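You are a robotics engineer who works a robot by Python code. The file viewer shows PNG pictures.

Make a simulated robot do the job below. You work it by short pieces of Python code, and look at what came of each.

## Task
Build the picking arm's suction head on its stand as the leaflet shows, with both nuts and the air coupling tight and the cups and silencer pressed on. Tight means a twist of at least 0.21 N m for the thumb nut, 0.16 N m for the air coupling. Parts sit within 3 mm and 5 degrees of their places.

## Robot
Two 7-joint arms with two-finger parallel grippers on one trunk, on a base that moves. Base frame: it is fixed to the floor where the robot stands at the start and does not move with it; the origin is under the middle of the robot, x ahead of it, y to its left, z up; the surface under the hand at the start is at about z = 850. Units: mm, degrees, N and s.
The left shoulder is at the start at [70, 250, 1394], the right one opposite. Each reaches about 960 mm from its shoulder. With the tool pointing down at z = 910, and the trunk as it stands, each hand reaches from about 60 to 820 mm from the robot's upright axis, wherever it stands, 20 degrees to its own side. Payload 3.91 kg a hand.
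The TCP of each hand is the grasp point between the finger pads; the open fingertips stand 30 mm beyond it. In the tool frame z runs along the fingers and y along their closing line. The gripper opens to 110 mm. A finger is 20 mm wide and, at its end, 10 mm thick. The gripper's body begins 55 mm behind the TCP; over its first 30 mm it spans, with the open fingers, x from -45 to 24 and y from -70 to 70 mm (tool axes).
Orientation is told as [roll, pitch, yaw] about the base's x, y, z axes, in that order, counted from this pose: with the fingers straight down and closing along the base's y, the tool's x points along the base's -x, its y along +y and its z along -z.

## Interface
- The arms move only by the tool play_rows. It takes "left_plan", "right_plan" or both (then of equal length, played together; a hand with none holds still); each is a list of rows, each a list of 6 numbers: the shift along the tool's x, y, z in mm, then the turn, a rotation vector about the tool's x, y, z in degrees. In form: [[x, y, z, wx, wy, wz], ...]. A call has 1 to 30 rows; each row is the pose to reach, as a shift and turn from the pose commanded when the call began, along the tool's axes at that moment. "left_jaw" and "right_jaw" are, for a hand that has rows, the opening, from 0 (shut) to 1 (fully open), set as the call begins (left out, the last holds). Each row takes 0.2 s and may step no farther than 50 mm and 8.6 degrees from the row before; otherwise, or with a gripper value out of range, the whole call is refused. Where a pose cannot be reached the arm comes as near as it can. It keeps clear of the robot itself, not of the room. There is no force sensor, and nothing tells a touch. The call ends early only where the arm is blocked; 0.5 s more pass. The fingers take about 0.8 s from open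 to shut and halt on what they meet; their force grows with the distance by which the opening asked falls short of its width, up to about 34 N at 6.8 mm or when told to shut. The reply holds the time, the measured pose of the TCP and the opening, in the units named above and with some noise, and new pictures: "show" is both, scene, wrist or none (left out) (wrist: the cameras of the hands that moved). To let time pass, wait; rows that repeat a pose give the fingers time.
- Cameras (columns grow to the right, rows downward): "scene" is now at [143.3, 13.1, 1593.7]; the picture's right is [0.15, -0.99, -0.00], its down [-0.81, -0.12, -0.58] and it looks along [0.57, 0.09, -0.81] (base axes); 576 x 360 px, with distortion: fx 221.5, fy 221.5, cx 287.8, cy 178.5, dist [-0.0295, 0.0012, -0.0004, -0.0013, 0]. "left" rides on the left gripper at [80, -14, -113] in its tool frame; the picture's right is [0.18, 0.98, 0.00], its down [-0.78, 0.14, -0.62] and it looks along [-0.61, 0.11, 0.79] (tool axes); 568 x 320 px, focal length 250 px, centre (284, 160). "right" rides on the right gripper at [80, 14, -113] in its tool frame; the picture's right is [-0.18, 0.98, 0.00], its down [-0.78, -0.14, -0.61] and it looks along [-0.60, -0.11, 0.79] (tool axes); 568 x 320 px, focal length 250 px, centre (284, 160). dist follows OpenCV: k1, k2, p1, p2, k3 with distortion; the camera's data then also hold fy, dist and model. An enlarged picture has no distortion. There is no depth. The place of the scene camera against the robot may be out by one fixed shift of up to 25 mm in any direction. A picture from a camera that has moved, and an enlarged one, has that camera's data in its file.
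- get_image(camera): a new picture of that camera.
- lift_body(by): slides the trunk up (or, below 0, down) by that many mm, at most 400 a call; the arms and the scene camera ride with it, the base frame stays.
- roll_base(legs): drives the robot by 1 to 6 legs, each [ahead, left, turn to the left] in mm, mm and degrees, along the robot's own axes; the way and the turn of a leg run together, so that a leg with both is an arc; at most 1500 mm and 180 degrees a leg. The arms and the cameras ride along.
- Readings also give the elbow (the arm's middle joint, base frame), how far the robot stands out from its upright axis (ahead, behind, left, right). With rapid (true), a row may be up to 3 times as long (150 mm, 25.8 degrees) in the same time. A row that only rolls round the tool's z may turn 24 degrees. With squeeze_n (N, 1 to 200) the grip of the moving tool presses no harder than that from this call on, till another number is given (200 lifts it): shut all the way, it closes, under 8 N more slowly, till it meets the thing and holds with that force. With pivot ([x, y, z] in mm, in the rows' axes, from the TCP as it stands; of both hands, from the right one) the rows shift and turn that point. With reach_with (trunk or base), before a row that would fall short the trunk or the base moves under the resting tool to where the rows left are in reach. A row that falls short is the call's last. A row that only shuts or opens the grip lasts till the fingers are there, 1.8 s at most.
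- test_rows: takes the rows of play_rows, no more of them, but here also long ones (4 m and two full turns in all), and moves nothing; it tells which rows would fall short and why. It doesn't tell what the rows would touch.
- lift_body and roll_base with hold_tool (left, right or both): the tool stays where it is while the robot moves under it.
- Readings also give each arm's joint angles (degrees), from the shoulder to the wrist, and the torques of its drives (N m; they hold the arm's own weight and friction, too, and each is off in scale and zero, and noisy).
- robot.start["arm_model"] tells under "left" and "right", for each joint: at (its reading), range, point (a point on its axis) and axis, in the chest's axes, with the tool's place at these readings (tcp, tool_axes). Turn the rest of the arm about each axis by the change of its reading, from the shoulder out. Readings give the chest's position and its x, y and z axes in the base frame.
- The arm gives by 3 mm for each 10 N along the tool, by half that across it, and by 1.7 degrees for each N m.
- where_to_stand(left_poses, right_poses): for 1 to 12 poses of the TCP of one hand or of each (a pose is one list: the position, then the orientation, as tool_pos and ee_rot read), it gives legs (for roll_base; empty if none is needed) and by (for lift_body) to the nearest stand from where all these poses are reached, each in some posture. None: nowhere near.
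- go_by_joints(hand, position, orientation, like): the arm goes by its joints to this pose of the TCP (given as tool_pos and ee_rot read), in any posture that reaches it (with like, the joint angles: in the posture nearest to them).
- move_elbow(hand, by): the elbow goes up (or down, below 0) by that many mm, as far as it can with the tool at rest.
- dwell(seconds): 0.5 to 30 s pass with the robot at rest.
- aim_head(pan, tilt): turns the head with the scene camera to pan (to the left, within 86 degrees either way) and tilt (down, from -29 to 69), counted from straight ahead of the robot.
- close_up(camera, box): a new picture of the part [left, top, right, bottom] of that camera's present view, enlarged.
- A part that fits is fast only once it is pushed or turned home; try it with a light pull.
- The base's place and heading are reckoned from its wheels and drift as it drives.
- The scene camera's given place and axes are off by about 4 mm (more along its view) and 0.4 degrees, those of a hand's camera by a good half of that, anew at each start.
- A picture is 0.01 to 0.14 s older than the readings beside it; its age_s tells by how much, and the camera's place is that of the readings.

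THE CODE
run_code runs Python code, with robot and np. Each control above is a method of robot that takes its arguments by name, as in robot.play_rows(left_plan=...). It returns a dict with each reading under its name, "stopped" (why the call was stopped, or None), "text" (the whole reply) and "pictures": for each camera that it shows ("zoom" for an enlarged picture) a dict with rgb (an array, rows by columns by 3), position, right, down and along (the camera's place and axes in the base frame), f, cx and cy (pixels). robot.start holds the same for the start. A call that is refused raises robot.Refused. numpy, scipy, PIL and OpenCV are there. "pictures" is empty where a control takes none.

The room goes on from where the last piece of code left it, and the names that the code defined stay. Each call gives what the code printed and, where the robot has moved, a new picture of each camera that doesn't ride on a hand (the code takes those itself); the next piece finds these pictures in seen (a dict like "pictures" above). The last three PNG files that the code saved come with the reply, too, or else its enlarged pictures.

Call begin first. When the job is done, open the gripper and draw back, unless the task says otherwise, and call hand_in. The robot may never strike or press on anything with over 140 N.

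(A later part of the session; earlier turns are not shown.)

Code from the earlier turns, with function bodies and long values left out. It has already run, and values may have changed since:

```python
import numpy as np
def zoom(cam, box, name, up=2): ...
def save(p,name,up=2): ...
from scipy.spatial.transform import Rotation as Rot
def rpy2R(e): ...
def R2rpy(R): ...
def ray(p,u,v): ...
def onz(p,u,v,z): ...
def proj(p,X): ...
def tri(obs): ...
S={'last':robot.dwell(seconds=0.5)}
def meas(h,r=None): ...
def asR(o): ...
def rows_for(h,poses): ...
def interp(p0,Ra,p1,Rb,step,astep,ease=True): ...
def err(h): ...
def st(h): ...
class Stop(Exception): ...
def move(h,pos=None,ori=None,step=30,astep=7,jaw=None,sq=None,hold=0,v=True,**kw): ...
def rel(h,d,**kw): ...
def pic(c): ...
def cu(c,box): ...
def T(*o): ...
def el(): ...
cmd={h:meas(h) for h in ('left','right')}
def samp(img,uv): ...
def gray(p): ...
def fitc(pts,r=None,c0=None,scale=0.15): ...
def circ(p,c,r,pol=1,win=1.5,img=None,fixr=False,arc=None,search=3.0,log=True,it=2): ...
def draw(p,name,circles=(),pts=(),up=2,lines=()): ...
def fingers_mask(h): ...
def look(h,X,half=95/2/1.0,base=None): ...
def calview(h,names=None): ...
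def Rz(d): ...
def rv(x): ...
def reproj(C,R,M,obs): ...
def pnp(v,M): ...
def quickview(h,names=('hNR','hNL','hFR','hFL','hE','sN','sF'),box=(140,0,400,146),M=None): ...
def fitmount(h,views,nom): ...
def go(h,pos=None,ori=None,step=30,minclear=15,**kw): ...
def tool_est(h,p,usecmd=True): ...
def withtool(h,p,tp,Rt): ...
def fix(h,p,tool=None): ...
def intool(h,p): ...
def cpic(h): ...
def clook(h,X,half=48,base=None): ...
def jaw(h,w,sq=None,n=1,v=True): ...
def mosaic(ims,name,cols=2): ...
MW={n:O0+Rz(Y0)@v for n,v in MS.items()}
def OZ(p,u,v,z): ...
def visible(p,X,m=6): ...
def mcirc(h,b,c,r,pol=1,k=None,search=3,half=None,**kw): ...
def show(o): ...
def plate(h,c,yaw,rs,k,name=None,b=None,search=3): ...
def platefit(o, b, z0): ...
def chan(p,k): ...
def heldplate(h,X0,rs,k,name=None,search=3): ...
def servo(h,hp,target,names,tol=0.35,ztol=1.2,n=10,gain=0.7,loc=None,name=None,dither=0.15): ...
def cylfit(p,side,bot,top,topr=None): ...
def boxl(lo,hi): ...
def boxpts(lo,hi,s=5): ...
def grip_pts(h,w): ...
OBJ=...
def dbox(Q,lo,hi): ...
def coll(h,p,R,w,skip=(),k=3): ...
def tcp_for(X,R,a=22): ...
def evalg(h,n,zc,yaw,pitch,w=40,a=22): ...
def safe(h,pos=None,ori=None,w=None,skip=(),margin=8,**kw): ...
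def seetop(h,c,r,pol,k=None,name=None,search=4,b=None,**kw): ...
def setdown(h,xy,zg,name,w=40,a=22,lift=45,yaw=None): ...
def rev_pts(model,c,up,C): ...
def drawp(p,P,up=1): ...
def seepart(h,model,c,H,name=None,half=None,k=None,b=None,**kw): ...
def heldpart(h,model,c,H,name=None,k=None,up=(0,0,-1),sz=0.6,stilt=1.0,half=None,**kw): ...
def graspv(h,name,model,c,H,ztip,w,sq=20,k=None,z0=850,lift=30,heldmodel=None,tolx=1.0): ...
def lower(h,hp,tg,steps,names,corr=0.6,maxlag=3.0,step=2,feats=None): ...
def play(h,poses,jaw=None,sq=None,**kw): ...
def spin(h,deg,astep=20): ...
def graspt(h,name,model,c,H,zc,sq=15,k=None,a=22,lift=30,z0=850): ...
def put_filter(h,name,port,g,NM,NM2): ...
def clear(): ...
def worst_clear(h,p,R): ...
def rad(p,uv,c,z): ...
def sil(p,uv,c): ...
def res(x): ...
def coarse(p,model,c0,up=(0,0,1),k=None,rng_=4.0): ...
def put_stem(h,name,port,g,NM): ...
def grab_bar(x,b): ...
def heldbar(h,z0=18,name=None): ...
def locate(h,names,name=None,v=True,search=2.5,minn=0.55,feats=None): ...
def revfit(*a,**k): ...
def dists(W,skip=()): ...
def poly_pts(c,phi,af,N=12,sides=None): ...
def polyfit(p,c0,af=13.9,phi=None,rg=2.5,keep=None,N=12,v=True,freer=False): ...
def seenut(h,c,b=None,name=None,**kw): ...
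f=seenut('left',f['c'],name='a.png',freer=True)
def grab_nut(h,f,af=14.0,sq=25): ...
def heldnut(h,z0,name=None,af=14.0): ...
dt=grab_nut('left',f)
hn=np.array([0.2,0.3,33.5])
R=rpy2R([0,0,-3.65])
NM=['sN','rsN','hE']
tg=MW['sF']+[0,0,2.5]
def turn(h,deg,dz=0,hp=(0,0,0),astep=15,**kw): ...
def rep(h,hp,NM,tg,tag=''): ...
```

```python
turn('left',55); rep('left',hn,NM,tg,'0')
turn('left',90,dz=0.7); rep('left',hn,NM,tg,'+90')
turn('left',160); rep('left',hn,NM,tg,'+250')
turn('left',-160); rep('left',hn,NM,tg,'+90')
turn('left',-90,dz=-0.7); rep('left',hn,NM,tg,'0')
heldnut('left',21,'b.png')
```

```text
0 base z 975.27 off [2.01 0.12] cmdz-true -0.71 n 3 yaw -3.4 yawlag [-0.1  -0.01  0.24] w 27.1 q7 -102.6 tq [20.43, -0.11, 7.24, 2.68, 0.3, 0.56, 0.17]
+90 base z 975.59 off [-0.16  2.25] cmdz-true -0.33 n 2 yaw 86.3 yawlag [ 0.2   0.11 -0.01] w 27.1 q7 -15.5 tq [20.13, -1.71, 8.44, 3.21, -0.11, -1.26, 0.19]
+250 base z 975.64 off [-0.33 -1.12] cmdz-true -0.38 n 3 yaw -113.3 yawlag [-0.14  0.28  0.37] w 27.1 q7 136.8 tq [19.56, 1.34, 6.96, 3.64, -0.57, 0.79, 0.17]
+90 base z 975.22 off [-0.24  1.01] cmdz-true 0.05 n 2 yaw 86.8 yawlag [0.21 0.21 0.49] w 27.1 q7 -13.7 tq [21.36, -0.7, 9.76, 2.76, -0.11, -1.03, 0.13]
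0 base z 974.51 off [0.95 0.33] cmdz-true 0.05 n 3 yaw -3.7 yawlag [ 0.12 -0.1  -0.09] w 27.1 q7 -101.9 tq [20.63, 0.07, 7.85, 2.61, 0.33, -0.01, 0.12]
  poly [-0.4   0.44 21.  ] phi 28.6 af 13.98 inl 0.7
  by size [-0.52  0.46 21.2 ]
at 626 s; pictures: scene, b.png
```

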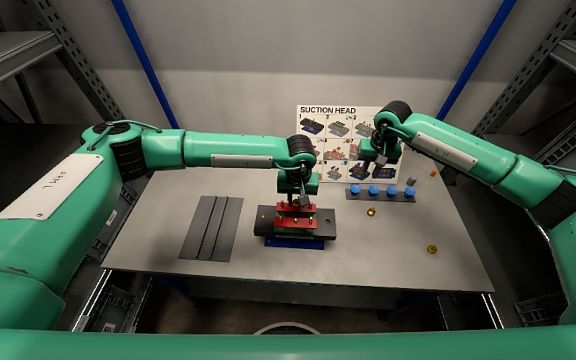

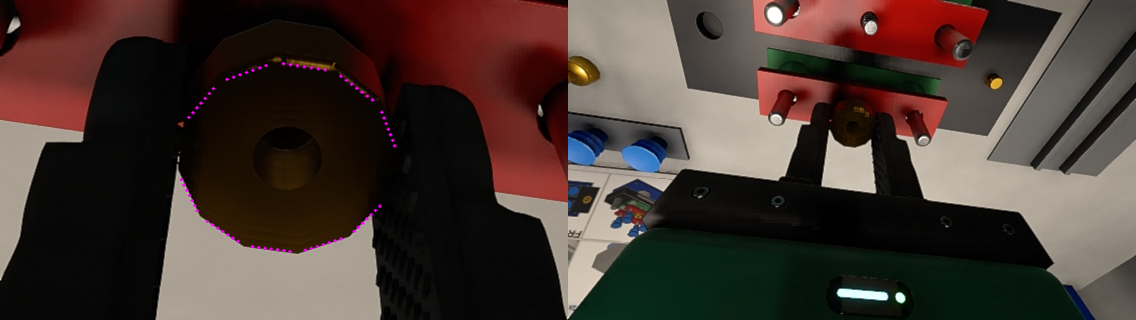

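```python
def boost(im,g=0.55):
    a=im.astype(float)/255; a=a/np.percentile(a,99.5); return (np.clip(a,0,1)**g*255).astype(np.uint8)
tp,Rt=locate('left',NM); b=withtool('left',pic('left'),tp,Rt); z=clook('left',MW['sF']+[0,0,3],48,b)
z['rgb']=boost(z['rgb']); draw(z,'a.png',[(MW['sF'],3.15),(MW['sF']+[0,0,9],4.4)])
Rr=rpy2R([45,0,90]); print(Rr)
sc_=pic('scene'); u,v=proj(sc_,MW['sF']+[15,0,0]); zz=cu('scene',[u-48,v-30,u+48,v+30]); zz['rgb']=boost(zz['rgb'],0.7); save(zz,'b.png')
```

```text
loc ['sN', 'rsN', 'hE'] tool [ 597.45  196.85 1008.01] vs est [ 0.14  0.5  -0.28  0.02 -0.   -0.  ] res [0.7 0.7 0.1]
[[-0.   -0.71 -0.71]
 [-1.    0.    0.  ]
 [ 0.    0.71 -0.71]]
at 626 s; pictures: a.png, b.png
```

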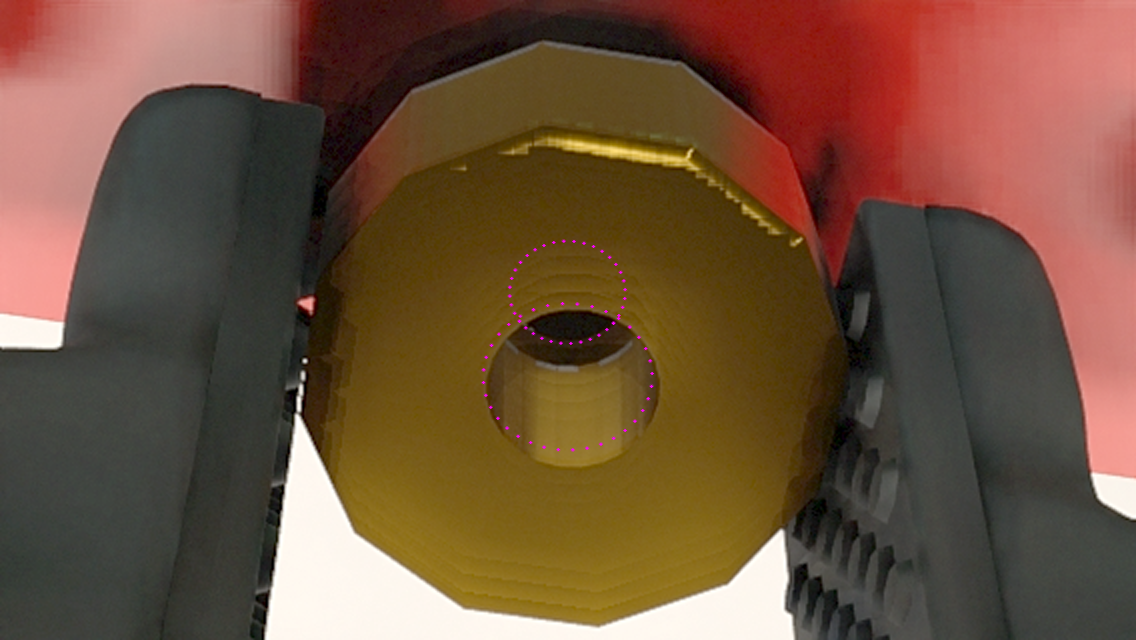

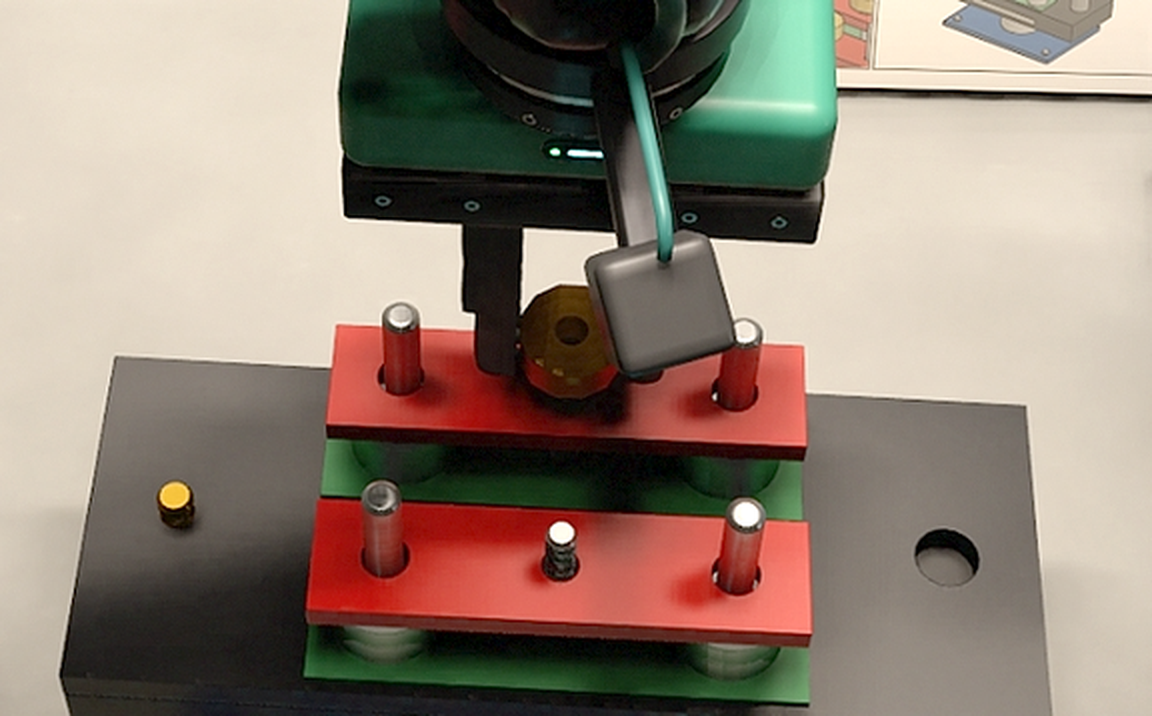

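```python
rel('left',[-0.8,-0.2,0],v=False); rep('left',hn,NM,tg,'centred')
for i in range(4):
    rel('left',[0,0,-1.2],v=False); P=rep('left',hn,NM,tg,'down')
    if cmd['left'][0][2]-S['loc'][0][2]<-2.2: break
heldnut('left',21)
b=withtool('left',pic('left'),*S['loc']); z=clook('left',MW['sF']+[0,0,3],48,b)
z['rgb']=boost(z['rgb']); draw(z,'a.png',[(MW['sF'],3.15),(np.r_[MW['sF'][:2],P[2]+13],4.4)])
```

```text
centred base z 974.56 off [0.91 0.3 ] cmdz-true -0.00 n 3 yaw -3.8 yawlag [ 0.11 -0.17 -0.11] w 27.1 q7 -101.8 tq [20.14, -0.29, 7.46, 3.63, 0.73, 0.06, 0.17]
down base z 974.66 off [0.9  0.23] cmdz-true -1.30 n 3 yaw -3.8 yawlag [ 0.14 -0.23 -0.12] w 27.1 q7 -101.7 tq [19.88, -0.11, 7.69, 3.44, 0.62, 0.13, 0.17]
down base z 974.07 off [0.94 0.19] cmdz-true -1.91 n 3 yaw -3.7 yawlag [ 0.08 -0.34 -0.07] w 27.1 q7 -101.7 tq [18.4, -1.08, 6.68, 2.72, 0.68, 0.06, 0.15]
down base z 973.14 off [1.1  0.12] cmdz-true -2.18 n 3 yaw -3.8 yawlag [ 0.05 -0.34 -0.13] w 27.1 q7 -101.8 tq [18.3, -1.27, 6.6, 2.6, 0.61, -0.13, 0.13]
down base z 972.48 off [1.12 0.12] cmdz-true -2.72 n 3 yaw -3.8 yawlag [ 0.14 -0.29 -0.1 ] w 27.1 q7 -101.8 tq [18.21, -1.42, 6.67, 2.68, 0.62, -0.14, 0.12]
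  poly [-0.4   0.47 21.  ] phi 28.5 af 14.0 inl 0.71
  by size [-0.4   0.47 21.  ]
at 628 s; pictures: scene, a.png
```

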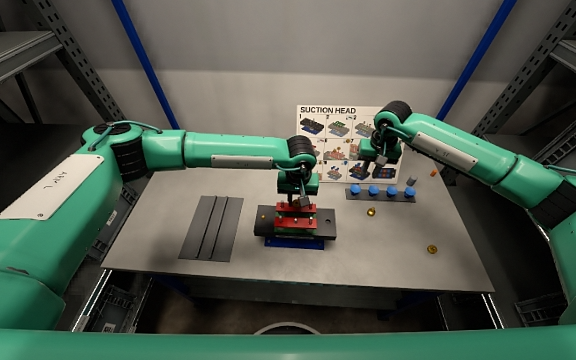

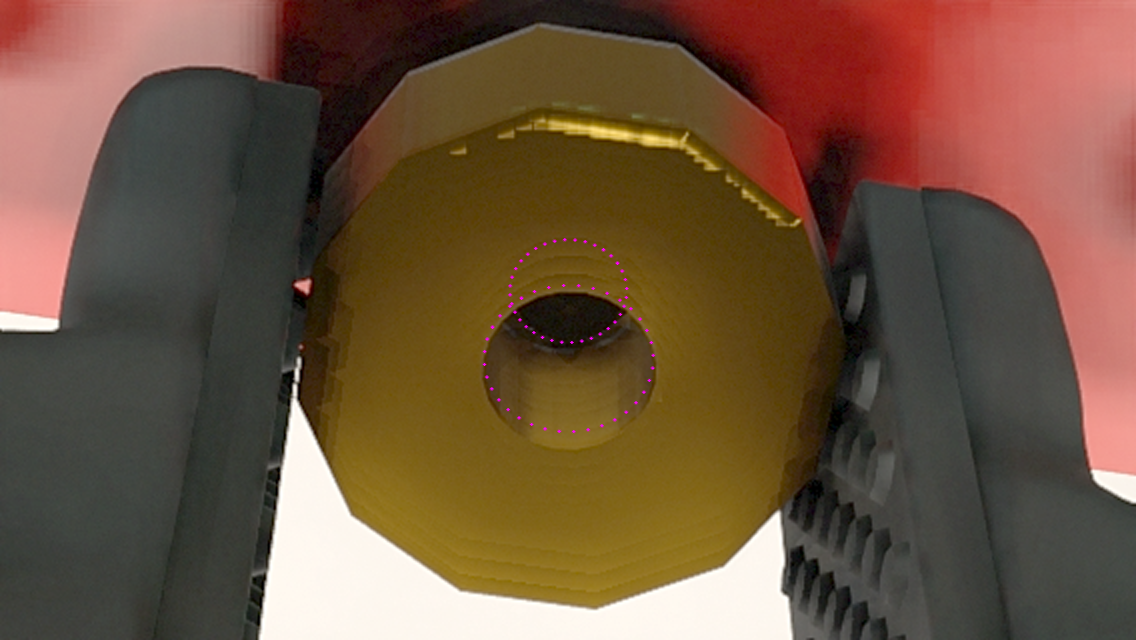

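```python
rel('left',[1.0,0.2,2.0],v=False); rep('left',hn,NM,tg,'eased')
jaw('left',35,sq=25)
S['last']=robot.dwell(seconds=0.5)
rep('left',hn,NM,tg,'open')
b=withtool('left',pic('left'),*S['loc']); z=clook('left',MW['sF']+[0,0,3],48,b)
z['rgb']=boost(z['rgb']); draw(z,'a.png',[(MW['sF'],3.15)]); zN=z
```

```text
eased base z 971.95 off [1.19 0.12] cmdz-true -0.19 n 3 yaw -3.8 yawlag [ 0.09 -0.1  -0.12] w 27.1 q7 -102.0 tq [20.54, -0.29, 8.6, 2.82, 0.52, 0.07, 0.13]
left t 629.7 pos [596.7, 195.3, 1005.6] rot [0.4, 0.0, -3.3] w 35.1 err [ 1.17 -0.6   0.34] [ 0.32 -0.02  0.35] q [75.8, 13.8, -98.5, 93.3, -104.9, 79.4, -101.7]
open base z 972.38 off [ 0.51 -0.05] cmdz-true -0.61 n 2 yaw -3.4 yawlag [ 0.28 -0.01  0.23] w 35.1 q7 -101.7 tq [21.04, 1.63, 8.18, 0.98, -0.07, 0.12, 0.15]
at 630 s; pictures: scene, a.png
```

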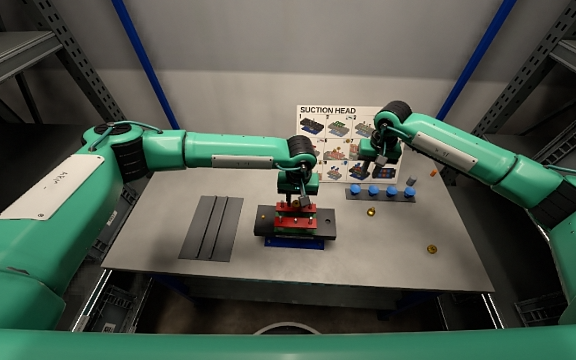

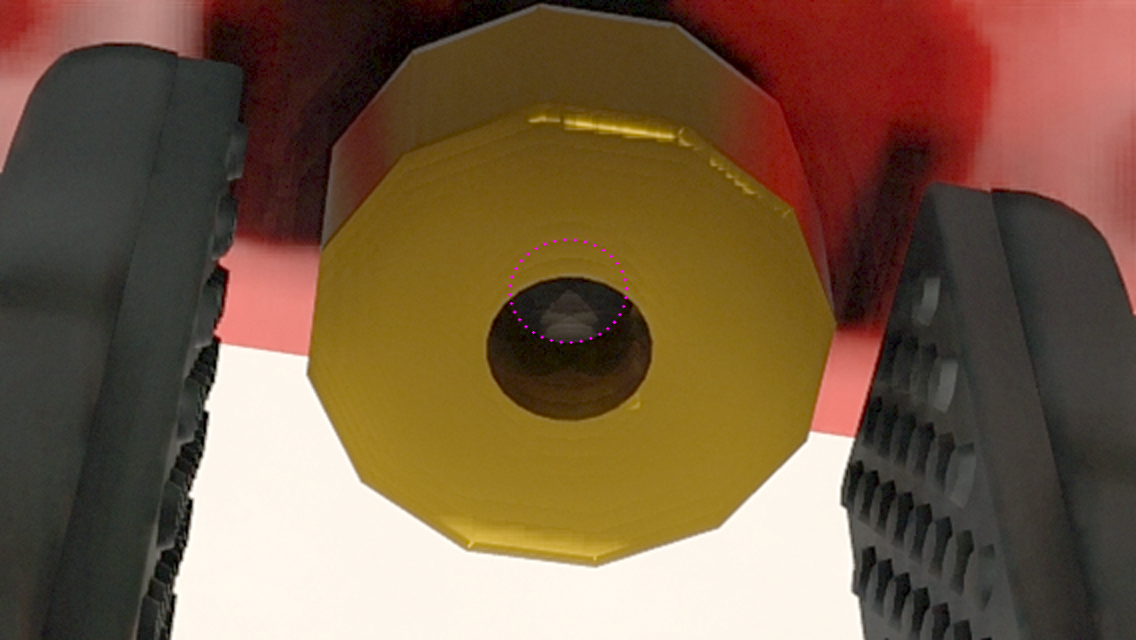

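```python
def axis_z(p,u,v,axy):
    d=ray(p,u,v); o=p['position']; t=((np.array(axy)-o[:2])@d[:2])/(d[:2]@d[:2]); return o+t*d
Q=[(540,103),(679,122),(787,207),(835,322),(808,440),(719,527),(596,567),(468,549),(361,482),(307,373),(321,250),(402,156)]
for zt in (981,982,983,984,985):
    X=np.array([OZ(zN,*q,zt) for q in Q]); c=X.mean(0); print(zt,c-MW['sF'],np.linalg.norm((X-c)[:,:2],axis=1).round(1), np.linalg.norm((X-c)[:,:2],axis=1).mean()*np.cos(np.pi/12))
    top=OZ(zN,540,103,zt); print('    bottom corner z',axis_z(zN,541/2,4/2,top[:2])[2],axis_z(zN,677/2,24/2,OZ(zN,679,122,zt)[:2])[2])
o=circ(zN,np.r_[MW['sF'][:2],984],4.4,pol=1); print(show(o),axis_z(zN,*proj(zN,o['c']),MW['sF'][:2]))
```

```text
981 [1.95 0.24 2.6 ] [14.4 14.4 14.1 14.3 14.4 14.4 14.4 14.2 14.3 14.2 14.3 14.2] 13.82165744143716
    bottom corner z 969.1272447460626 969.4111513757983
982 [1.37 0.16 3.6 ] [14.3 14.3 14.  14.2 14.3 14.3 14.3 14.1 14.2 14.1 14.2 14.1] 13.721301550755015
    bottom corner z 970.2134501040964 970.4952953527844
983 [0.78 0.08 4.6 ] [14.2 14.2 13.9 14.1 14.2 14.2 14.2 14.  14.1 14.  14.1 14. ] 13.62094566007288
    bottom corner z 971.2996554621302 971.5794393297707
984 [0.19 0.   5.6 ] [14.1 14.1 13.8 14.  14.1 14.1 14.1 13.9 14.  13.9 14.  13.9] 13.520589769390746
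    bottom corner z 972.385860820164 972.6635833067568
985 [-0.4  -0.07  6.6 ] [14.  14.  13.7 13.9 14.  13.9 14.  13.8 13.9 13.8 13.9 13.8] 13.420233878708592
    bottom corner z 973.472066178198 973.7477272837428
[596.69 197.01 984.  ] r 4.34 rms 0.00 n 1.00 [596.38 196.96 984.54]
at 630 s; pictures: none, as the robot has not moved
```

```python
safe('left',cmd['left'][0]+[0,0,50],step=10,skip=('studF',),margin=3)
safe('left',[640,330,1070],step=25,skip=('studF',))
R=rpy2R([0,-35,75])
safe('right',[590,90,1030],R,step=20,jaw=80)
tp,Rt=locate('right',['sN','rsN','hE']); br=withtool('right',pic('right'),tp,Rt)
zr=clook('right',MW['sF'],48,br); zr['rgb']=boost(zr['rgb'],0.7); save(zr,'a.png'); save(br,'b.png')
```

```text
left at [596.9, 196.4, 1055.8] [0.4, 0.0, -3.3] w 35.1 room (11.4, 'finger', 'pinFR') elb (251, 93) q67 [82.9, -100.7]
left at [640.8, 330.8, 1071.3] [0.4, 0.0, -3.3] w 35.1 room (33.6, 'finger', 'pinFL') elb (143, 93) q67 [82.2, -114.1]
['right hand out of reach, approached as far as the arm can: row 13 (row 13: joint 3, 7 at its end (1 is at the shoulder); short by 11.0 mm and 7.0 degrees)']
Traceback (most recent call last):
  File "code49", line 8, in safe
    r=go(h,p1,Rb,**kw); print(h,'at',r[h+'_tool_pos'],r[h+'_ee_rot'],'w',r[h+'_width'],'room',c,'elb',clear(),'q67',r[h+'_joint angles'][5:]); return r
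  File "code23", line 17, in go
    return move(h,p1,Rb,step=step,**kw)
  File "code7", line 37, in move
    r=play(h,ps[i:i+30],jaw=jaw,sq=sq,**kw)
  File "code61", line 6, in play
    print([l for l in r['text'].split('\n') if 'out of reach' in l]); cmd[h]=meas(h); raise Stop('short row')
                                                                                      ^^^^^^^^^^^^^^^^^^^^^^^
Stop: short row
at 638 s; pictures: scene
```

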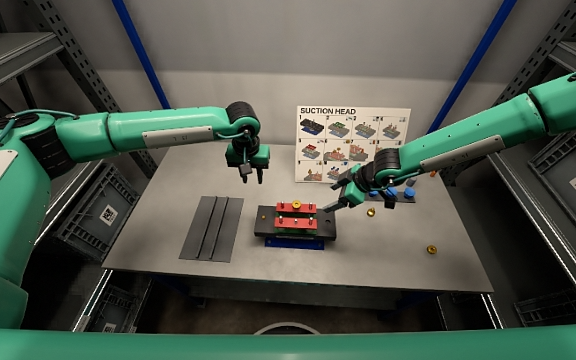

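```python
st('right'); el()
tp,Rt=locate('right',['sN','rsN','hE']); br=withtool('right',pic('right'),tp,Rt)
zr=clook('right',MW['sF'],48,br); zr['rgb']=boost(zr['rgb'],0.7); save(zr,'a.png'); save(br,'b.png')
```

```text
right t 637.5 pos [595.2, 83.7, 1031.2] rot [1.9, -32.7, 67.4] w 80.1 err [0. 0. 0.] [0. 0. 0.] q [108.7, 35.2, -146.4, 114.0, -99.6, 10.1, -169.6]
elbows [487.2, 666.0, 1317.5] [464.8, -246.6, 1465.8] clear (145, 143) chest [76.4, 223.9, 1373.9]
  loc ['sN', 'rsN'] tool [ 595.76   83.51 1031.26] vs est [ 0.68  0.02  0.08  0.   -0.01 -0.02] res [0.7 0.8]
at 638 s; pictures: a.png, b.png
```

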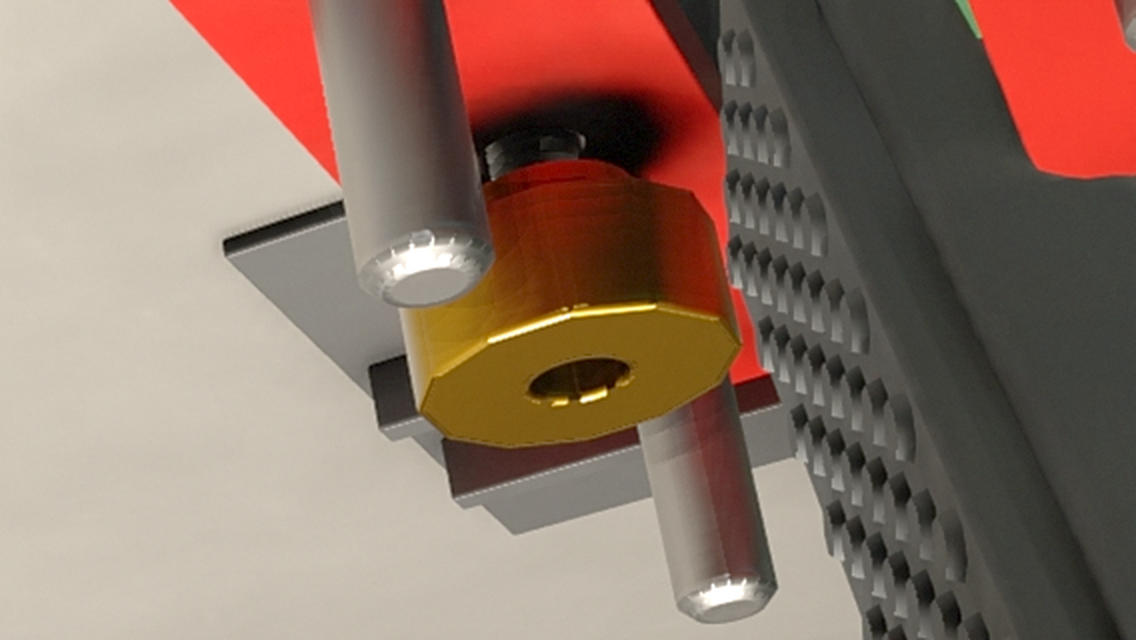

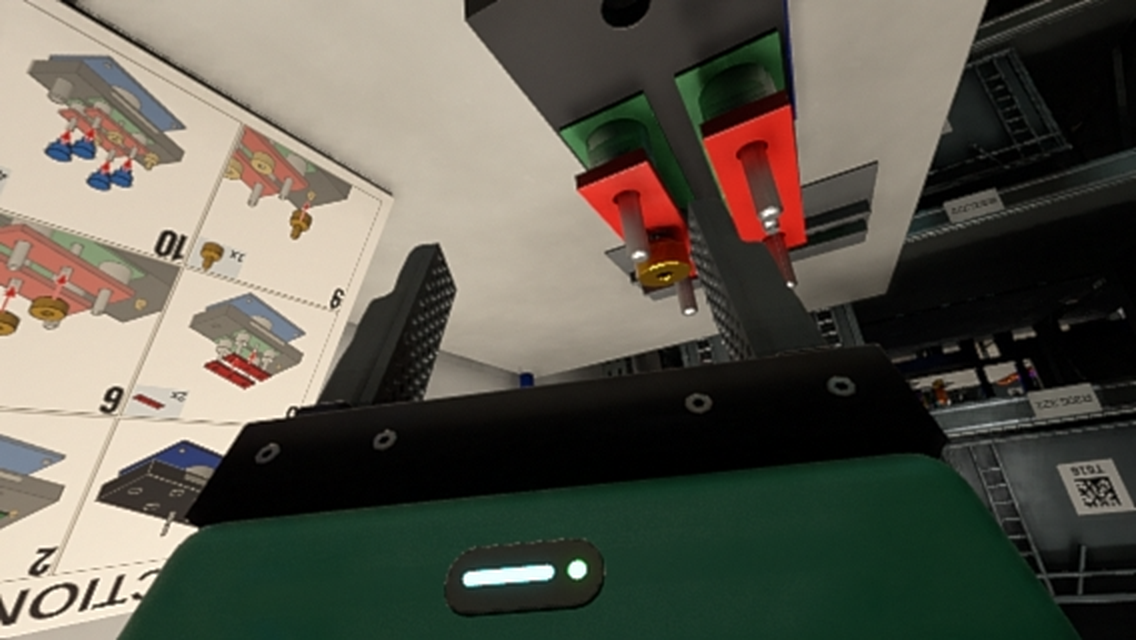

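```python
print('top centre',axis_z(zr,580/2,381/2,MW['sF'][:2]),tri([(zr,580/2,381/2),(zN,569/2,349/2)]))
def near_z(p,u,v,axy,r):
    d=ray(p,u/2,v/2); o=p['position']; w=o[:2]-axy; a=d[:2]@d[:2]; b=w@d[:2]; t=(-b-np.sqrt(b*b-a*(w@w-r*r)))/a; return o[2]+t*d[2]
print('wall bottom',near_z(zr,560,177,MW['sF'][:2],13.8),'wall top',near_z(zr,572,306,MW['sF'][:2],13.9))
for r_ in (6,7,8,9): print(r_,'collar bottom',near_z(zr,555,160,MW['sF'][:2],r_),[near_z(zr,u,v,MW['sF'][:2],r_).round(1) for u,v in ((510,172),(610,165))])
print('bar hole near edge',near_z(zr,535,128,MW['sF'][:2],4.9),'R',rad(zr,(742,345),MW['sF'][:2],984.3),rad(zr,(418,410),MW['sF'][:2],984.3))
safe('right',[620,30,1050],[0,-15,30],step=15); el(); st('right')
safe('right',[680,-40,1050],[0,0,-10],step=15); el(); st('right')
```

```text
top centre [596.42 196.93 984.22] [596.46 196.95 984.23]
wall bottom 971.6362948745696 wall top 983.4284969401313
code109:4: RuntimeWarning: invalid value encountered in sqrt
  d=ray(p,u/2,v/2); o=p['position']; w=o[:2]-axy; a=d[:2]@d[:2]; b=w@d[:2]; t=(-b-np.sqrt(b*b-a*(w@w-r*r)))/a; return o[2]+t*d[2]
6 collar bottom 965.9483710317757 [np.float64(966.0), np.float64(nan)]
7 collar bottom 966.477501967724 [np.float64(966.5), np.float64(966.4)]
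8 collar bottom 967.0017812229408 [np.float64(967.1), np.float64(967.3)]
9 collar bottom 967.5229006036155 [np.float64(967.6), np.float64(968.0)]
bar hole near edge 962.0233547113545 R 13.778783701925137 14.075740230855143
right at [618.8, 29.9, 1049.9] [-0.1, -15.1, 30.0] w 80.1 room (40.9, 'finger', 'pinNR') elb (144, 99) q67 [49.4, -132.5]
elbows [488.3, 667.1, 1318.9] [441.7, -289.0, 1422.0] clear (144, 99) chest [76.9, 223.3, 1374.0]
right t 639.2 pos [618.8, 29.9, 1049.9] rot [-0.1, -15.1, 30.0] w 80.1 err [-1.2 -0.1 -0.1] [-0.03 -0.13 -0.03] q [101.4, 43.4, -126.8, 114.5, -107.7, 49.4, -132.5]
right at [678.6, -41.1, 1050.7] [0.0, -0.3, -10.0] w 80.1 room (80.8, 'finger', 'pinFR') elb (146, 110) q67 [62.3, -119.5]
elbows [487.6, 664.5, 1313.4] [452.3, -278.9, 1413.3] clear (146, 110) chest [77.2, 222.8, 1374.0]
right t 641.6 pos [678.6, -41.1, 1050.7] rot [0.0, -0.3, -10.0] w 80.1 err [-1.4 -1.1  0.7] [-0.05 -0.3   0.  ] q [99.5, 42.1, -123.5, 95.5, -85.3, 62.3, -119.5]
at 642 s; pictures: scene
```

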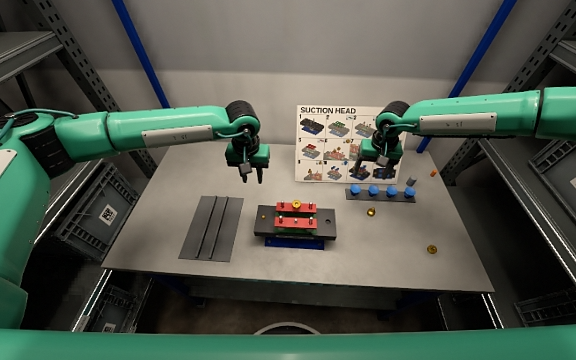

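```python
S['last']=robot.move_elbow(hand='right',by=-120); el()
NUTAF=13.52
R=rpy2R([0,0,-3.65])
safe('left',[596.4,197,1060],R,step=25,jaw=34)
tp,Rt=locate('left',NM); b=withtool('left',pic('left'),tp,Rt)
f=seenut('left',np.r_[MW['sF'][:2],983.8],b=b,af=NUTAF,freer=True); print(f['c']-MW['sF'])
y0=f['phi']+240 if f['phi']>15 else f['phi']+270
spin('left',y0+3.65); st('left')
safe('left',[596.4,197,1022],step=10,skip=('studF',),margin=4)
locate('left',NM,'a.png')
servo('left',[0,0,0],np.r_[MW['sF'][:2],1021],NM,tol=0.5,dither=0.05)
rel('left',[0,0,-19.5],step=5)
servo('left',[0,0,0],np.r_[MW['sF'][:2],1001.3],NM,tol=0.4,dither=0.05)
b=withtool('left',pic('left'),*S['loc']); f=seenut('left',np.r_[MW['sF'][:2],983.8],b=b,af=NUTAF,name='b.png'); print(R2rpy(S['loc'][1]))
```

```text
elbows [484.2, 664.3, 1314.9] [418.0, -303.7, 1301.0] clear (147, 83) chest [77.9, 221.8, 1370.9]
left at [596.0, 197.3, 1059.2] [0.1, -0.2, -3.3] w 33.7 room (37.9, 'finger', 'pinFL') elb (247, 82) q67 [83.6, -100.8]
  loc ['hE'] tool [ 597.04  198.14 1059.34] vs est [ 0.57  0.54 -0.1   0.02 -0.02  0.01] res [0.2]
  poly [596.27 196.81 983.8 ] phi 27.9 af 13.5 inl 0.64
[-0.11 -0.13  5.4 ]
left t 648.4 pos [598.0, 197.6, 1060.5] rot [0.3, -0.1, -91.9] w 33.7 err [1.6 0.6 0.5] [-0.11 -0.3   0.22] q [58.4, 12.4, -69.7, 96.7, -120.6, 104.1, 162.6]
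left at [597.0, 197.5, 1022.8] [0.2, 0.0, -92.0] w 33.7 room (26.8, 'finger', 'studN') elb (269, 81) q67 [100.5, 161.2]
  loc ['sN', 'rsN'] tool [ 597.32  197.64 1022.17] vs est [ 0.29  0.03 -0.1   0.   -0.   -0.  ] res [1.3 1.3]
  servo 2 first [-0.94 -0.7  -1.17] last [-0.05 -0.49 -1.06] n 2
left t 651.4 pos [597.5, 196.4, 1002.5] rot [0.2, 0.0, -92.0] w 33.7 err [1.94 0.03 1.06] [-0.01 -0.2   0.12] q [54.7, 12.4, -72.7, 93.0, -124.5, 98.6, 160.3]
  servo 9 first [-1.72  0.57 -0.77] last [ 0.35 -0.27 -0.03] n 2
  poly [596.24 196.45 983.8 ] phi 28.1 af 13.36 inl 0.82
[  0.15  -0.07 -91.91]
at 655 s; pictures: scene, a.png, b.png
```

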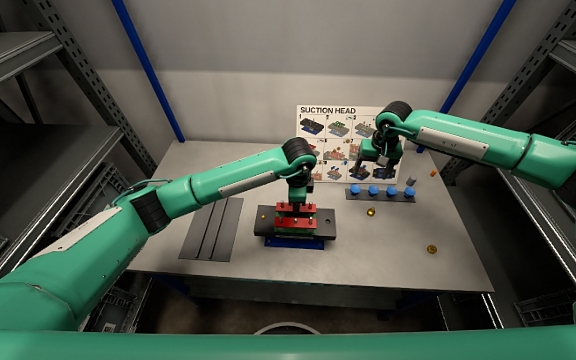

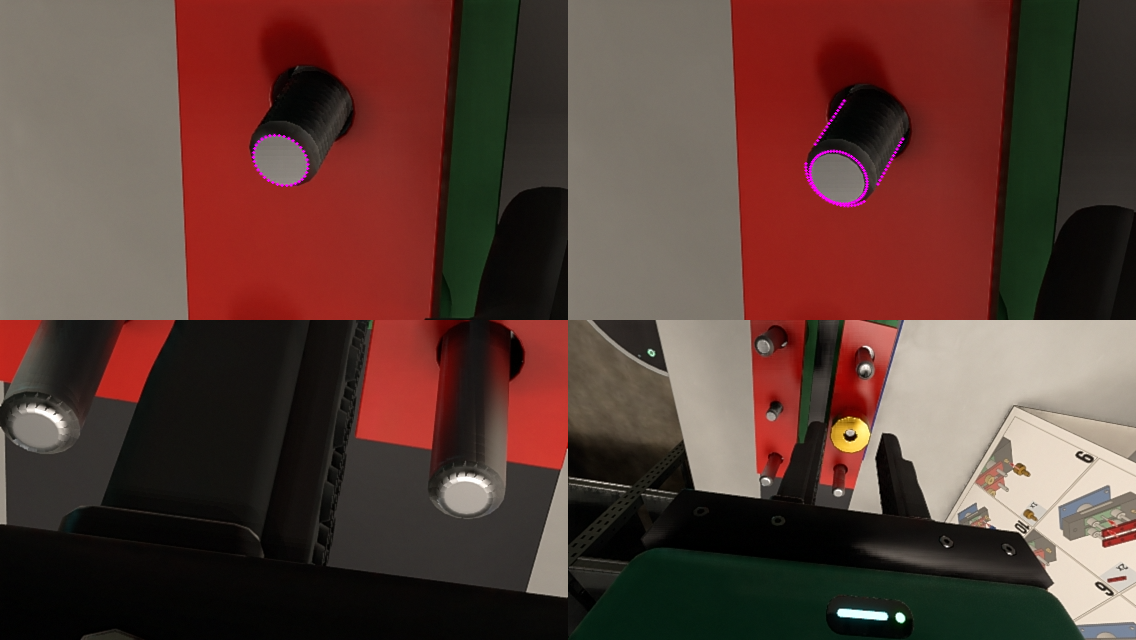

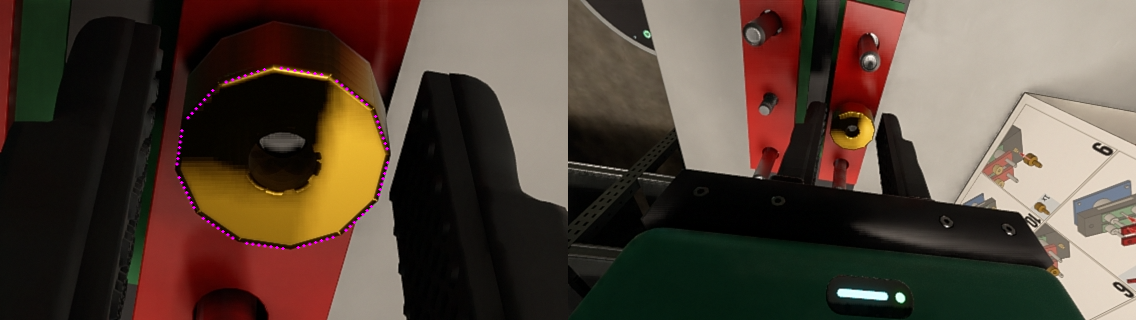

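```python
def nutstate(h,axy,zguess,NM,name=None,af=None):
    tp,Rt=locate(h,NM,v=False); b=withtool(h,pic(h),tp,Rt); c=np.r_[axy[:2],zguess]; z=clook(h,c,60,b); ex=Rt[:,0]
    f=polyfit(z,c,af=af or NUTAF,keep=lambda P,N:np.abs(N@ex)>0.4,v=False,rg=1.6)
    X=axis_z(z,*proj(z,f['c']),axy[:2]); r=S['last']; yaw=R2rpy(Rt)[2]; slip=(f['phi']-yaw+15)%30-15
    lag=Rot.from_matrix(Rt@cmd[h][1].T).as_rotvec(degrees=True)[2]
    print(f'  yaw {yaw:7.1f} lag {lag:5.2f} nut z {X[2]:.2f} inl {f["inl"]:.2f} slip {slip:5.1f} tool {tp-np.r_[axy[:2],0]} cmd-z {cmd[h][0][2]-tp[2]:.2f} n {S["nloc"]} w {r[h+"_width"]} q7 {r[h+"_joint angles"][6]} tq {r[h+"_joint torques"][4:]}')
    if name: mosaic([drawp(z,f['P']),b['rgb']],name)
    return X[2],slip
tq0=S['last']['left_joint torques'][6]; print('tq0',tq0)
jaw('left',0,sq=12); zn_,_=nutstate('left',MW['sF'],983.8,NM)
rel('left',[0,0,-0.7],v=False)
for i in range(11):
    turn('left',-30,dz=-0.12); zn_,sl=nutstate('left',MW['sF'],zn_,NM,'a.png')
    if abs(S['last']['left_joint torques'][6]-0.15)>0.25 or abs(sl)>5: break
```

```text
tq0 0.18
left t 655.8 pos [596.3, 197.3, 1001.5] rot [0.1, 0.1, -92.0] w 27.0 err [1.34 0.74 0.67] [ 0.05 -0.15  0.12] q [54.6, 12.6, -72.8, 93.3, -124.6, 98.7, 160.6]
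  yaw   -91.9 lag  0.21 nut z 984.57 inl 0.84 slip  -0.0 tool [  -0.05    0.26 1001.22] cmd-z -0.39 n 2 w 27.0 q7 160.6 tq [0.21, 0.52, 0.18]
  yaw  -122.0 lag  0.14 nut z 984.51 inl 0.74 slip   0.1 tool [   0.27    0.26 1001.22] cmd-z -1.21 n 2 w 26.4 q7 132.5 tq [-0.06, 0.16, 0.18]
  yaw  -151.9 lag  0.22 nut z 984.42 inl 0.73 slip  -0.5 tool [  -0.33    0.59 1001.07] cmd-z -1.19 n 0 w 26.4 q7 104.2 tq [0.13, 0.27, 0.12]
  yaw   178.8 lag  0.89 nut z 986.97 inl 0.77 slip  -0.6 tool [  -0.91   -0.28 1002.01] cmd-z -2.24 n 2 w 26.4 q7 75.7 tq [0.22, 0.35, 0.1]
  yaw   148.0 lag  0.12 nut z 985.26 inl 0.66 slip  -1.7 tool [   0.31   -0.04 1001.04] cmd-z -1.39 n 2 w 26.6 q7 46.9 tq [0.36, 0.48, 0.11]
  yaw   117.6 lag -0.26 nut z 982.53 inl 0.57 slip  -0.4 tool [  1.55   0.19 999.76] cmd-z -0.23 n 1 w 26.6 q7 17.5 tq [-0.03, 0.83, 0.17]
  yaw    87.7 lag -0.16 nut z 983.77 inl 0.84 slip  -2.0 tool [  -0.32   -0.16 1000.29] cmd-z -0.88 n 1 w 26.6 q7 -11.6 tq [-0.08, 0.87, 0.11]
  yaw    57.8 lag -0.09 nut z 983.78 inl 0.86 slip  -1.7 tool [  -0.5     0.28 1000.1 ] cmd-z -0.81 n 1 w 26.6 q7 -40.8 tq [0.01, -0.11, 0.12]
  yaw    27.8 lag -0.06 nut z 983.70 inl 0.69 slip  -1.1 tool [  -0.17    0.45 1000.37] cmd-z -1.21 n 1 w 26.6 q7 -70.4 tq [-0.13, 0.93, 0.17]
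  yaw    -2.2 lag -0.11 nut z 983.39 inl 0.76 slip  -1.7 tool [  -0.15    0.17 1000.46] cmd-z -1.41 n 2 w 26.6 q7 -100.0 tq [-0.05, 0.3, 0.12]
  yaw   -32.0 lag  0.13 nut z 983.05 inl 0.80 slip  -1.7 tool [  0.    -0.09 999.87] cmd-z -0.94 n 2 w 26.6 q7 -129.4 tq [-0.16, 0.23, 0.16]
  yaw   -61.9 lag  0.18 nut z 983.50 inl 0.80 slip  -2.3 tool [ -0.02  -0.38 999.56] cmd-z -0.75 n 2 w 26.6 q7 -159.1 tq [-0.14, 0.02, 0.16]
at 665 s; pictures: scene, a.png
```

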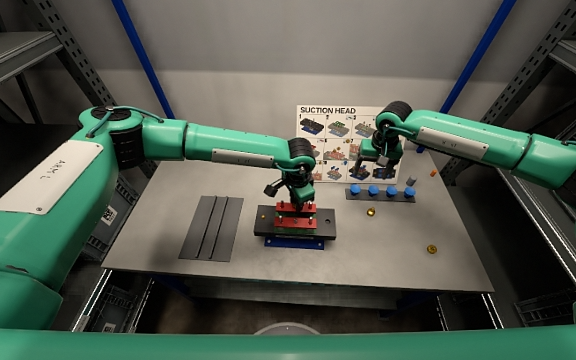

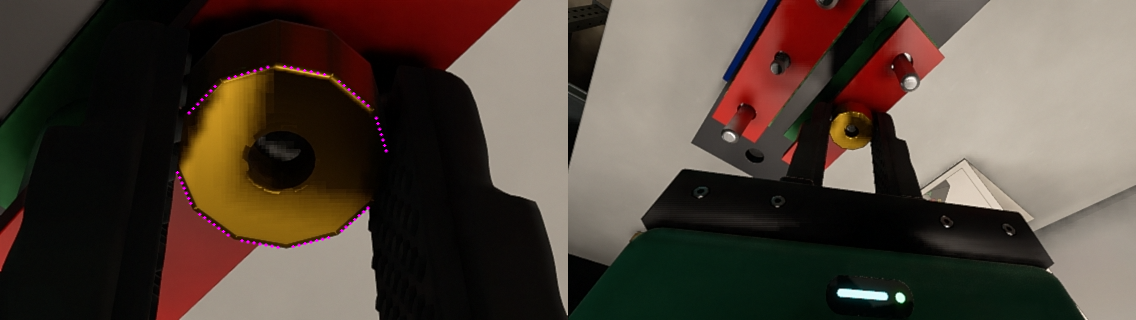

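```python
def tq7(h): return S['last'][h+'_joint torques'][6]
def stroke(h,total,pitch=1.25,chunk=30,t0=0.145,lim=0.12):
    log=[]
    for i in range(int(round(total/chunk))):
        turn(h,-chunk,dz=-pitch*chunk/360); log.append(round(tq7(h)-t0,2))
        if abs(log[-1])>lim: break
    print('  torque',log,'q7',S['last'][h+'_joint angles'][6],'w',S['last'][h+'_width']); return abs(log[-1])>lim
def rewind(h,deg,w,sq):
    jaw(h,w,v=False); turn(h,deg,astep=22); jaw(h,0,sq=sq,v=False)
for k in range(3):
    rewind('left',330,33,12); zn_,_=nutstate('left',MW['sF'],zn_,NM)
    if stroke('left',330): break
    zn_,_=nutstate('left',MW['sF'],zn_-1.15,NM)
zn_,_=nutstate('left',MW['sF'],zn_,NM,'a.png')
```

```text
yaw   -91.8 lag  0.28 nut z 983.45 inl 0.90 slip  -2.5 tool [  -0.      0.35 1000.18] cmd-z -1.37 n 2 w 26.8 q7 160.8 tq [-0.13, 0.08, 0.18]
  torque [0.04, 0.02, -0.0, -0.05, -0.04, -0.01, -0.01, -0.04, -0.03, -0.02, 0.05] q7 -159.1 w 26.3
  yaw   -62.0 lag  0.16 nut z 982.39 inl 0.80 slip   4.1 tool [  0.06  -0.25 998.25] cmd-z -0.59 n 2 w 26.3 q7 -159.1 tq [-0.27, 0.27, 0.19]
  yaw   -91.7 lag  0.37 nut z 982.24 inl 0.84 slip   3.3 tool [ -0.08   0.02 999.03] cmd-z -1.37 n 2 w 26.8 q7 161.1 tq [-0.04, 0.31, 0.14]
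  torque [0.02, 0.01, -0.05, -0.04, -0.01, -0.03, -0.03, -0.04, -0.04, -0.03, 0.01] q7 -159.2 w 26.4
  yaw   -62.1 lag -0.00 nut z 981.21 inl 0.91 slip   9.2 tool [  0.04  -0.36 997.38] cmd-z -0.86 n 2 w 26.4 q7 -159.2 tq [-0.08, 0.09, 0.15]
  yaw   -91.9 lag  0.24 nut z 981.08 inl 0.52 slip -14.9 tool [ -0.13   0.08 997.48] cmd-z -0.96 n 2 w 27.0 q7 161.1 tq [-0.18, 0.0, 0.16]
  torque [-0.04, -0.0, -0.05, -0.03, -0.01, -0.02, -0.02, -0.02, -0.03, 0.01, -0.03] q7 -159.1 w 26.4
  yaw   -62.0 lag  0.08 nut z 980.07 inl 0.86 slip -14.6 tool [  0.04  -0.28 995.68] cmd-z -0.31 n 2 w 26.4 q7 -159.1 tq [-0.13, 0.8, 0.11]
  yaw   -62.0 lag  0.08 nut z 979.75 inl 0.61 slip -14.4 tool [  0.03  -0.27 995.69] cmd-z -0.32 n 2 w 26.4 q7 -159.1 tq [-0.13, 0.8, 0.11]
at 710 s; pictures: scene, a.png
```

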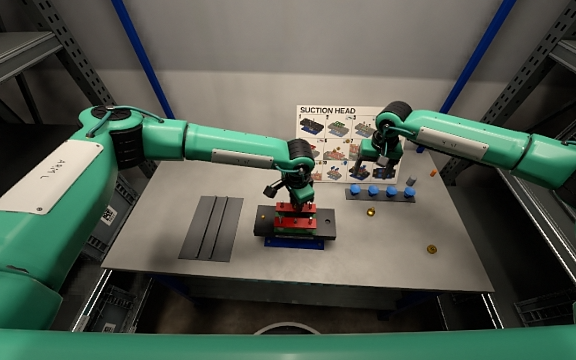

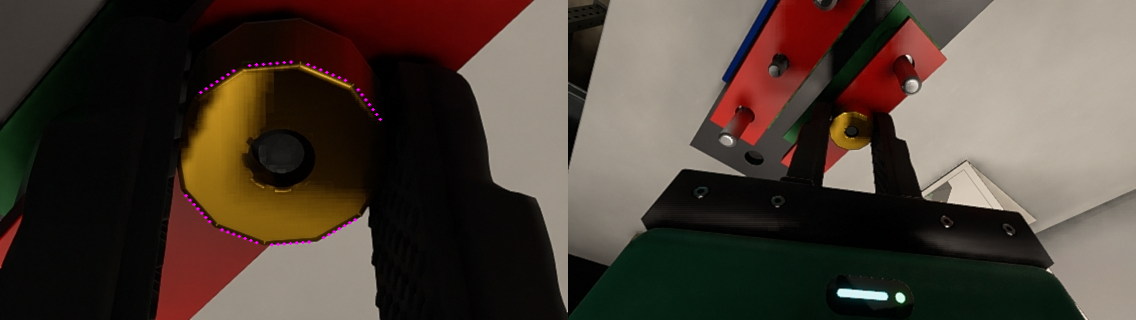

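```python
rewind('left',330,33,12); zn_,_=nutstate('left',MW['sF'],zn_,NM)
hit=stroke('left',330,chunk=15,pitch=1.0)
zn_,_=nutstate('left',MW['sF'],zn_,NM,'a.png')
```

```text
yaw   -91.9 lag  0.19 nut z 979.89 inl 0.98 slip -14.6 tool [ -0.17  -0.22 995.44] cmd-z -0.07 n 1 w 26.9 q7 161.0 tq [-0.06, 0.15, 0.15]
  torque [-0.03, -0.0, -0.0, 0.07, -0.02, 0.01, 0.05, -0.0, 0.03, -0.03, -0.11, -0.05, -0.13] q7 -25.4 w 26.6
  yaw    73.3 lag  0.43 nut z 979.46 inl 0.74 slip  -6.2 tool [ -0.34   0.78 995.6 ] cmd-z -0.77 n 2 w 26.6 q7 -25.4 tq [0.16, 0.23, 0.01]
at 725 s; pictures: scene, a.png
```

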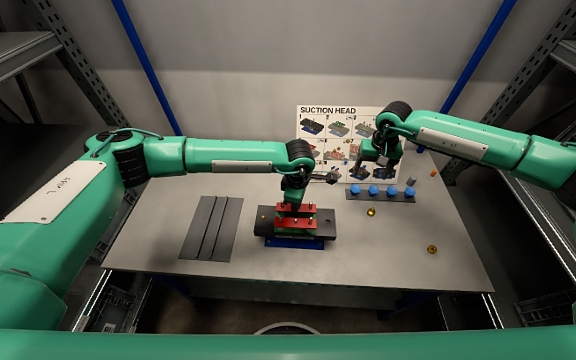

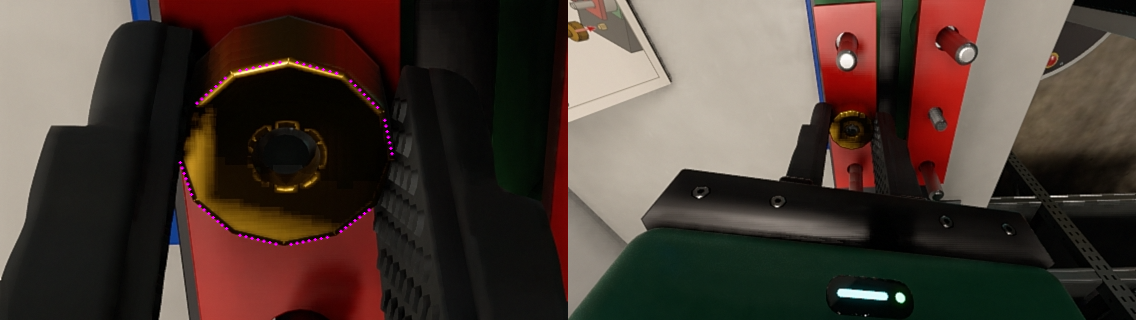

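```python
def avtq(h,n=3):
    t=[tq7(h)]
    for i in range(n-1): S['last']=robot.dwell(seconds=0.5); t.append(tq7(h))
    return np.mean(t)
jaw('left',0,sq=20); print(avtq('left')-0.145)
for i in range(8):
    turn('left',-5); t=avtq('left')-0.145; print('T',round(t,3),end=''); zn_,_=nutstate('left',MW['sF'],zn_,NM,'a.png')
    if abs(t)>0.33: break
```

```text
left t 725.2 pos [595.7, 197.2, 995.0] rot [-0.2, -0.1, 73.2] w 26.1 err [0.74 0.64 0.17] [-0.01 -0.27  0.32] q [73.6, 14.2, -97.3, 93.2, -107.2, 79.7, -25.5]
-0.028333333333333308
T -0.088  yaw    68.0 lag  0.08 nut z 979.80 inl 0.89 slip  -6.1 tool [ -0.43   1.01 995.57] cmd-z -0.74 n 1 w 26.1 q7 -30.6 tq [0.36, 0.22, 0.06]
T -0.062  yaw    63.0 lag  0.16 nut z 979.70 inl 0.84 slip  -6.1 tool [ -0.26   0.87 995.72] cmd-z -0.89 n 1 w 26.1 q7 -35.5 tq [-0.13, 0.04, 0.1]
T -0.092  yaw    58.2 lag  0.32 nut z 979.37 inl 0.80 slip  -6.1 tool [ -0.19   0.85 995.44] cmd-z -0.61 n 2 w 26.2 q7 -40.3 tq [-0.16, 0.02, 0.1]
T -0.052  yaw    53.2 lag  0.29 nut z 979.72 inl 0.87 slip  -6.3 tool [ -0.05   0.63 995.93] cmd-z -1.10 n 1 w 26.2 q7 -45.2 tq [-0.32, -0.14, 0.14]
T -0.102  yaw    48.1 lag  0.24 nut z 979.72 inl 0.64 slip  -6.7 tool [ -0.02   0.79 995.79] cmd-z -0.96 n 1 w 26.2 q7 -50.3 tq [-0.12, 0.17, 0.1]
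T -0.102  yaw    43.3 lag  0.37 nut z 979.32 inl 0.54 slip  -6.2 tool [  0.05   0.93 995.44] cmd-z -0.61 n 1 w 26.3 q7 -55.0 tq [-0.17, 0.07, 0.1]
T -0.075  yaw    38.1 lag  0.25 nut z 979.71 inl 0.86 slip  -6.5 tool [  0.15   0.95 995.58] cmd-z -0.75 n 1 w 26.3 q7 -60.2 tq [-0.2, -0.01, 0.08]
T -0.118  yaw    33.4 lag  0.53 nut z 979.27 inl 0.52 slip  -6.0 tool [  0.25   0.92 995.53] cmd-z -0.70 n 1 w 26.3 q7 -64.8 tq [-0.23, 0.03, 0.06]
at 739 s; pictures: scene, a.png
```

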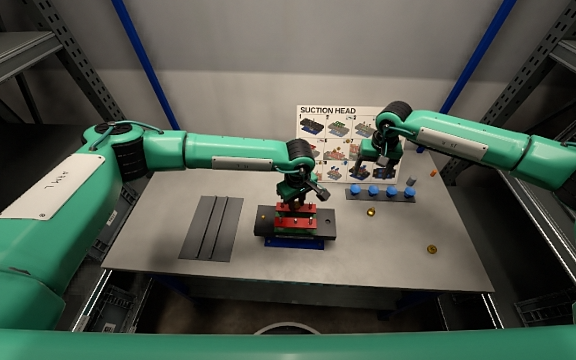

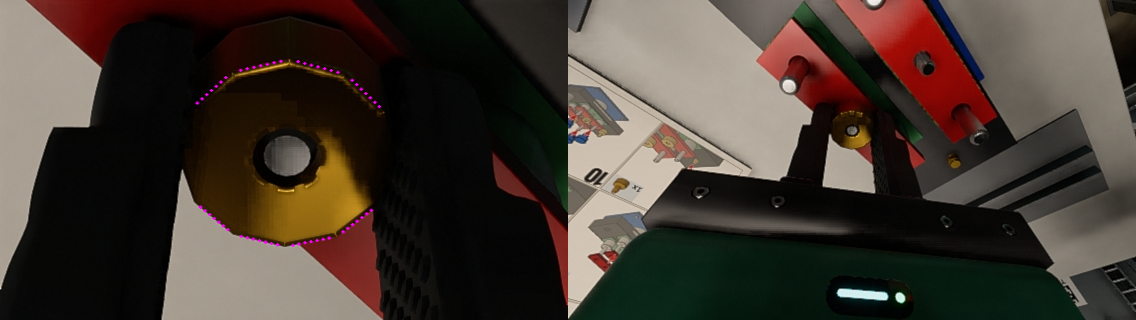

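```python
for i in range(9):
    turn('left',-10); t=avtq('left')-0.145; print('T',round(t,3),end=''); zn_,_=nutstate('left',MW['sF'],zn_,NM,'a.png')
    if abs(t)>0.33: break
```

```text
T -0.122  yaw    23.3 lag  0.42 nut z 979.27 inl 0.76 slip  -5.8 tool [  0.47   0.84 995.63] cmd-z -0.80 n 1 w 26.3 q7 -74.9 tq [-0.2, 0.12, 0.06]
T -0.102  yaw    13.2 lag  0.33 nut z 978.89 inl 0.67 slip  -5.5 tool [  0.58   0.67 995.27] cmd-z -0.44 n 1 w 26.3 q7 -84.9 tq [-0.21, 0.12, 0.07]
T -0.095  yaw     3.2 lag  0.27 nut z 978.98 inl 0.69 slip  -4.2 tool [  0.37   0.33 995.85] cmd-z -1.02 n 2 w 26.3 q7 -94.6 tq [0.2, 0.15, 0.09]
T -0.082  yaw    -6.8 lag  0.28 nut z 978.83 inl 0.90 slip   4.4 tool [ -0.3    0.16 996.04] cmd-z -1.21 n 3 w 26.9 q7 -104.2 tq [-0.31, -0.07, 0.09]
T -0.055  yaw   -16.9 lag  0.22 nut z 978.21 inl 0.95 slip  14.8 tool [  0.25   0.14 996.21] cmd-z -1.38 n 2 w 26.9 q7 -114.4 tq [0.07, 0.27, 0.11]
T 0.018  yaw   -27.1 lag -0.03 nut z 978.61 inl 0.77 slip  -4.9 tool [  0.44  -0.19 995.85] cmd-z -1.02 n 2 w 26.1 q7 -124.5 tq [-0.19, 0.73, 0.16]
T -0.135  yaw   -36.8 lag  0.34 nut z 978.60 inl 0.67 slip  -1.9 tool [  0.54  -0.33 996.13] cmd-z -1.30 n 3 w 26.1 q7 -134.2 tq [-0.23, 0.18, 0.04]
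T -0.145  yaw   -46.8 lag  0.35 nut z 978.68 inl 0.73 slip  -0.9 tool [  0.38  -0.33 996.13] cmd-z -1.30 n 3 w 26.1 q7 -144.0 tq [-0.31, 0.26, 0.11]
T -0.115  yaw   -56.7 lag  0.39 nut z 979.11 inl 0.71 slip  -0.6 tool [  0.24  -0.38 996.1 ] cmd-z -1.27 n 3 w 26.3 q7 -153.9 tq [-0.31, 0.85, 0.09]
at 754 s; pictures: scene, a.png
```

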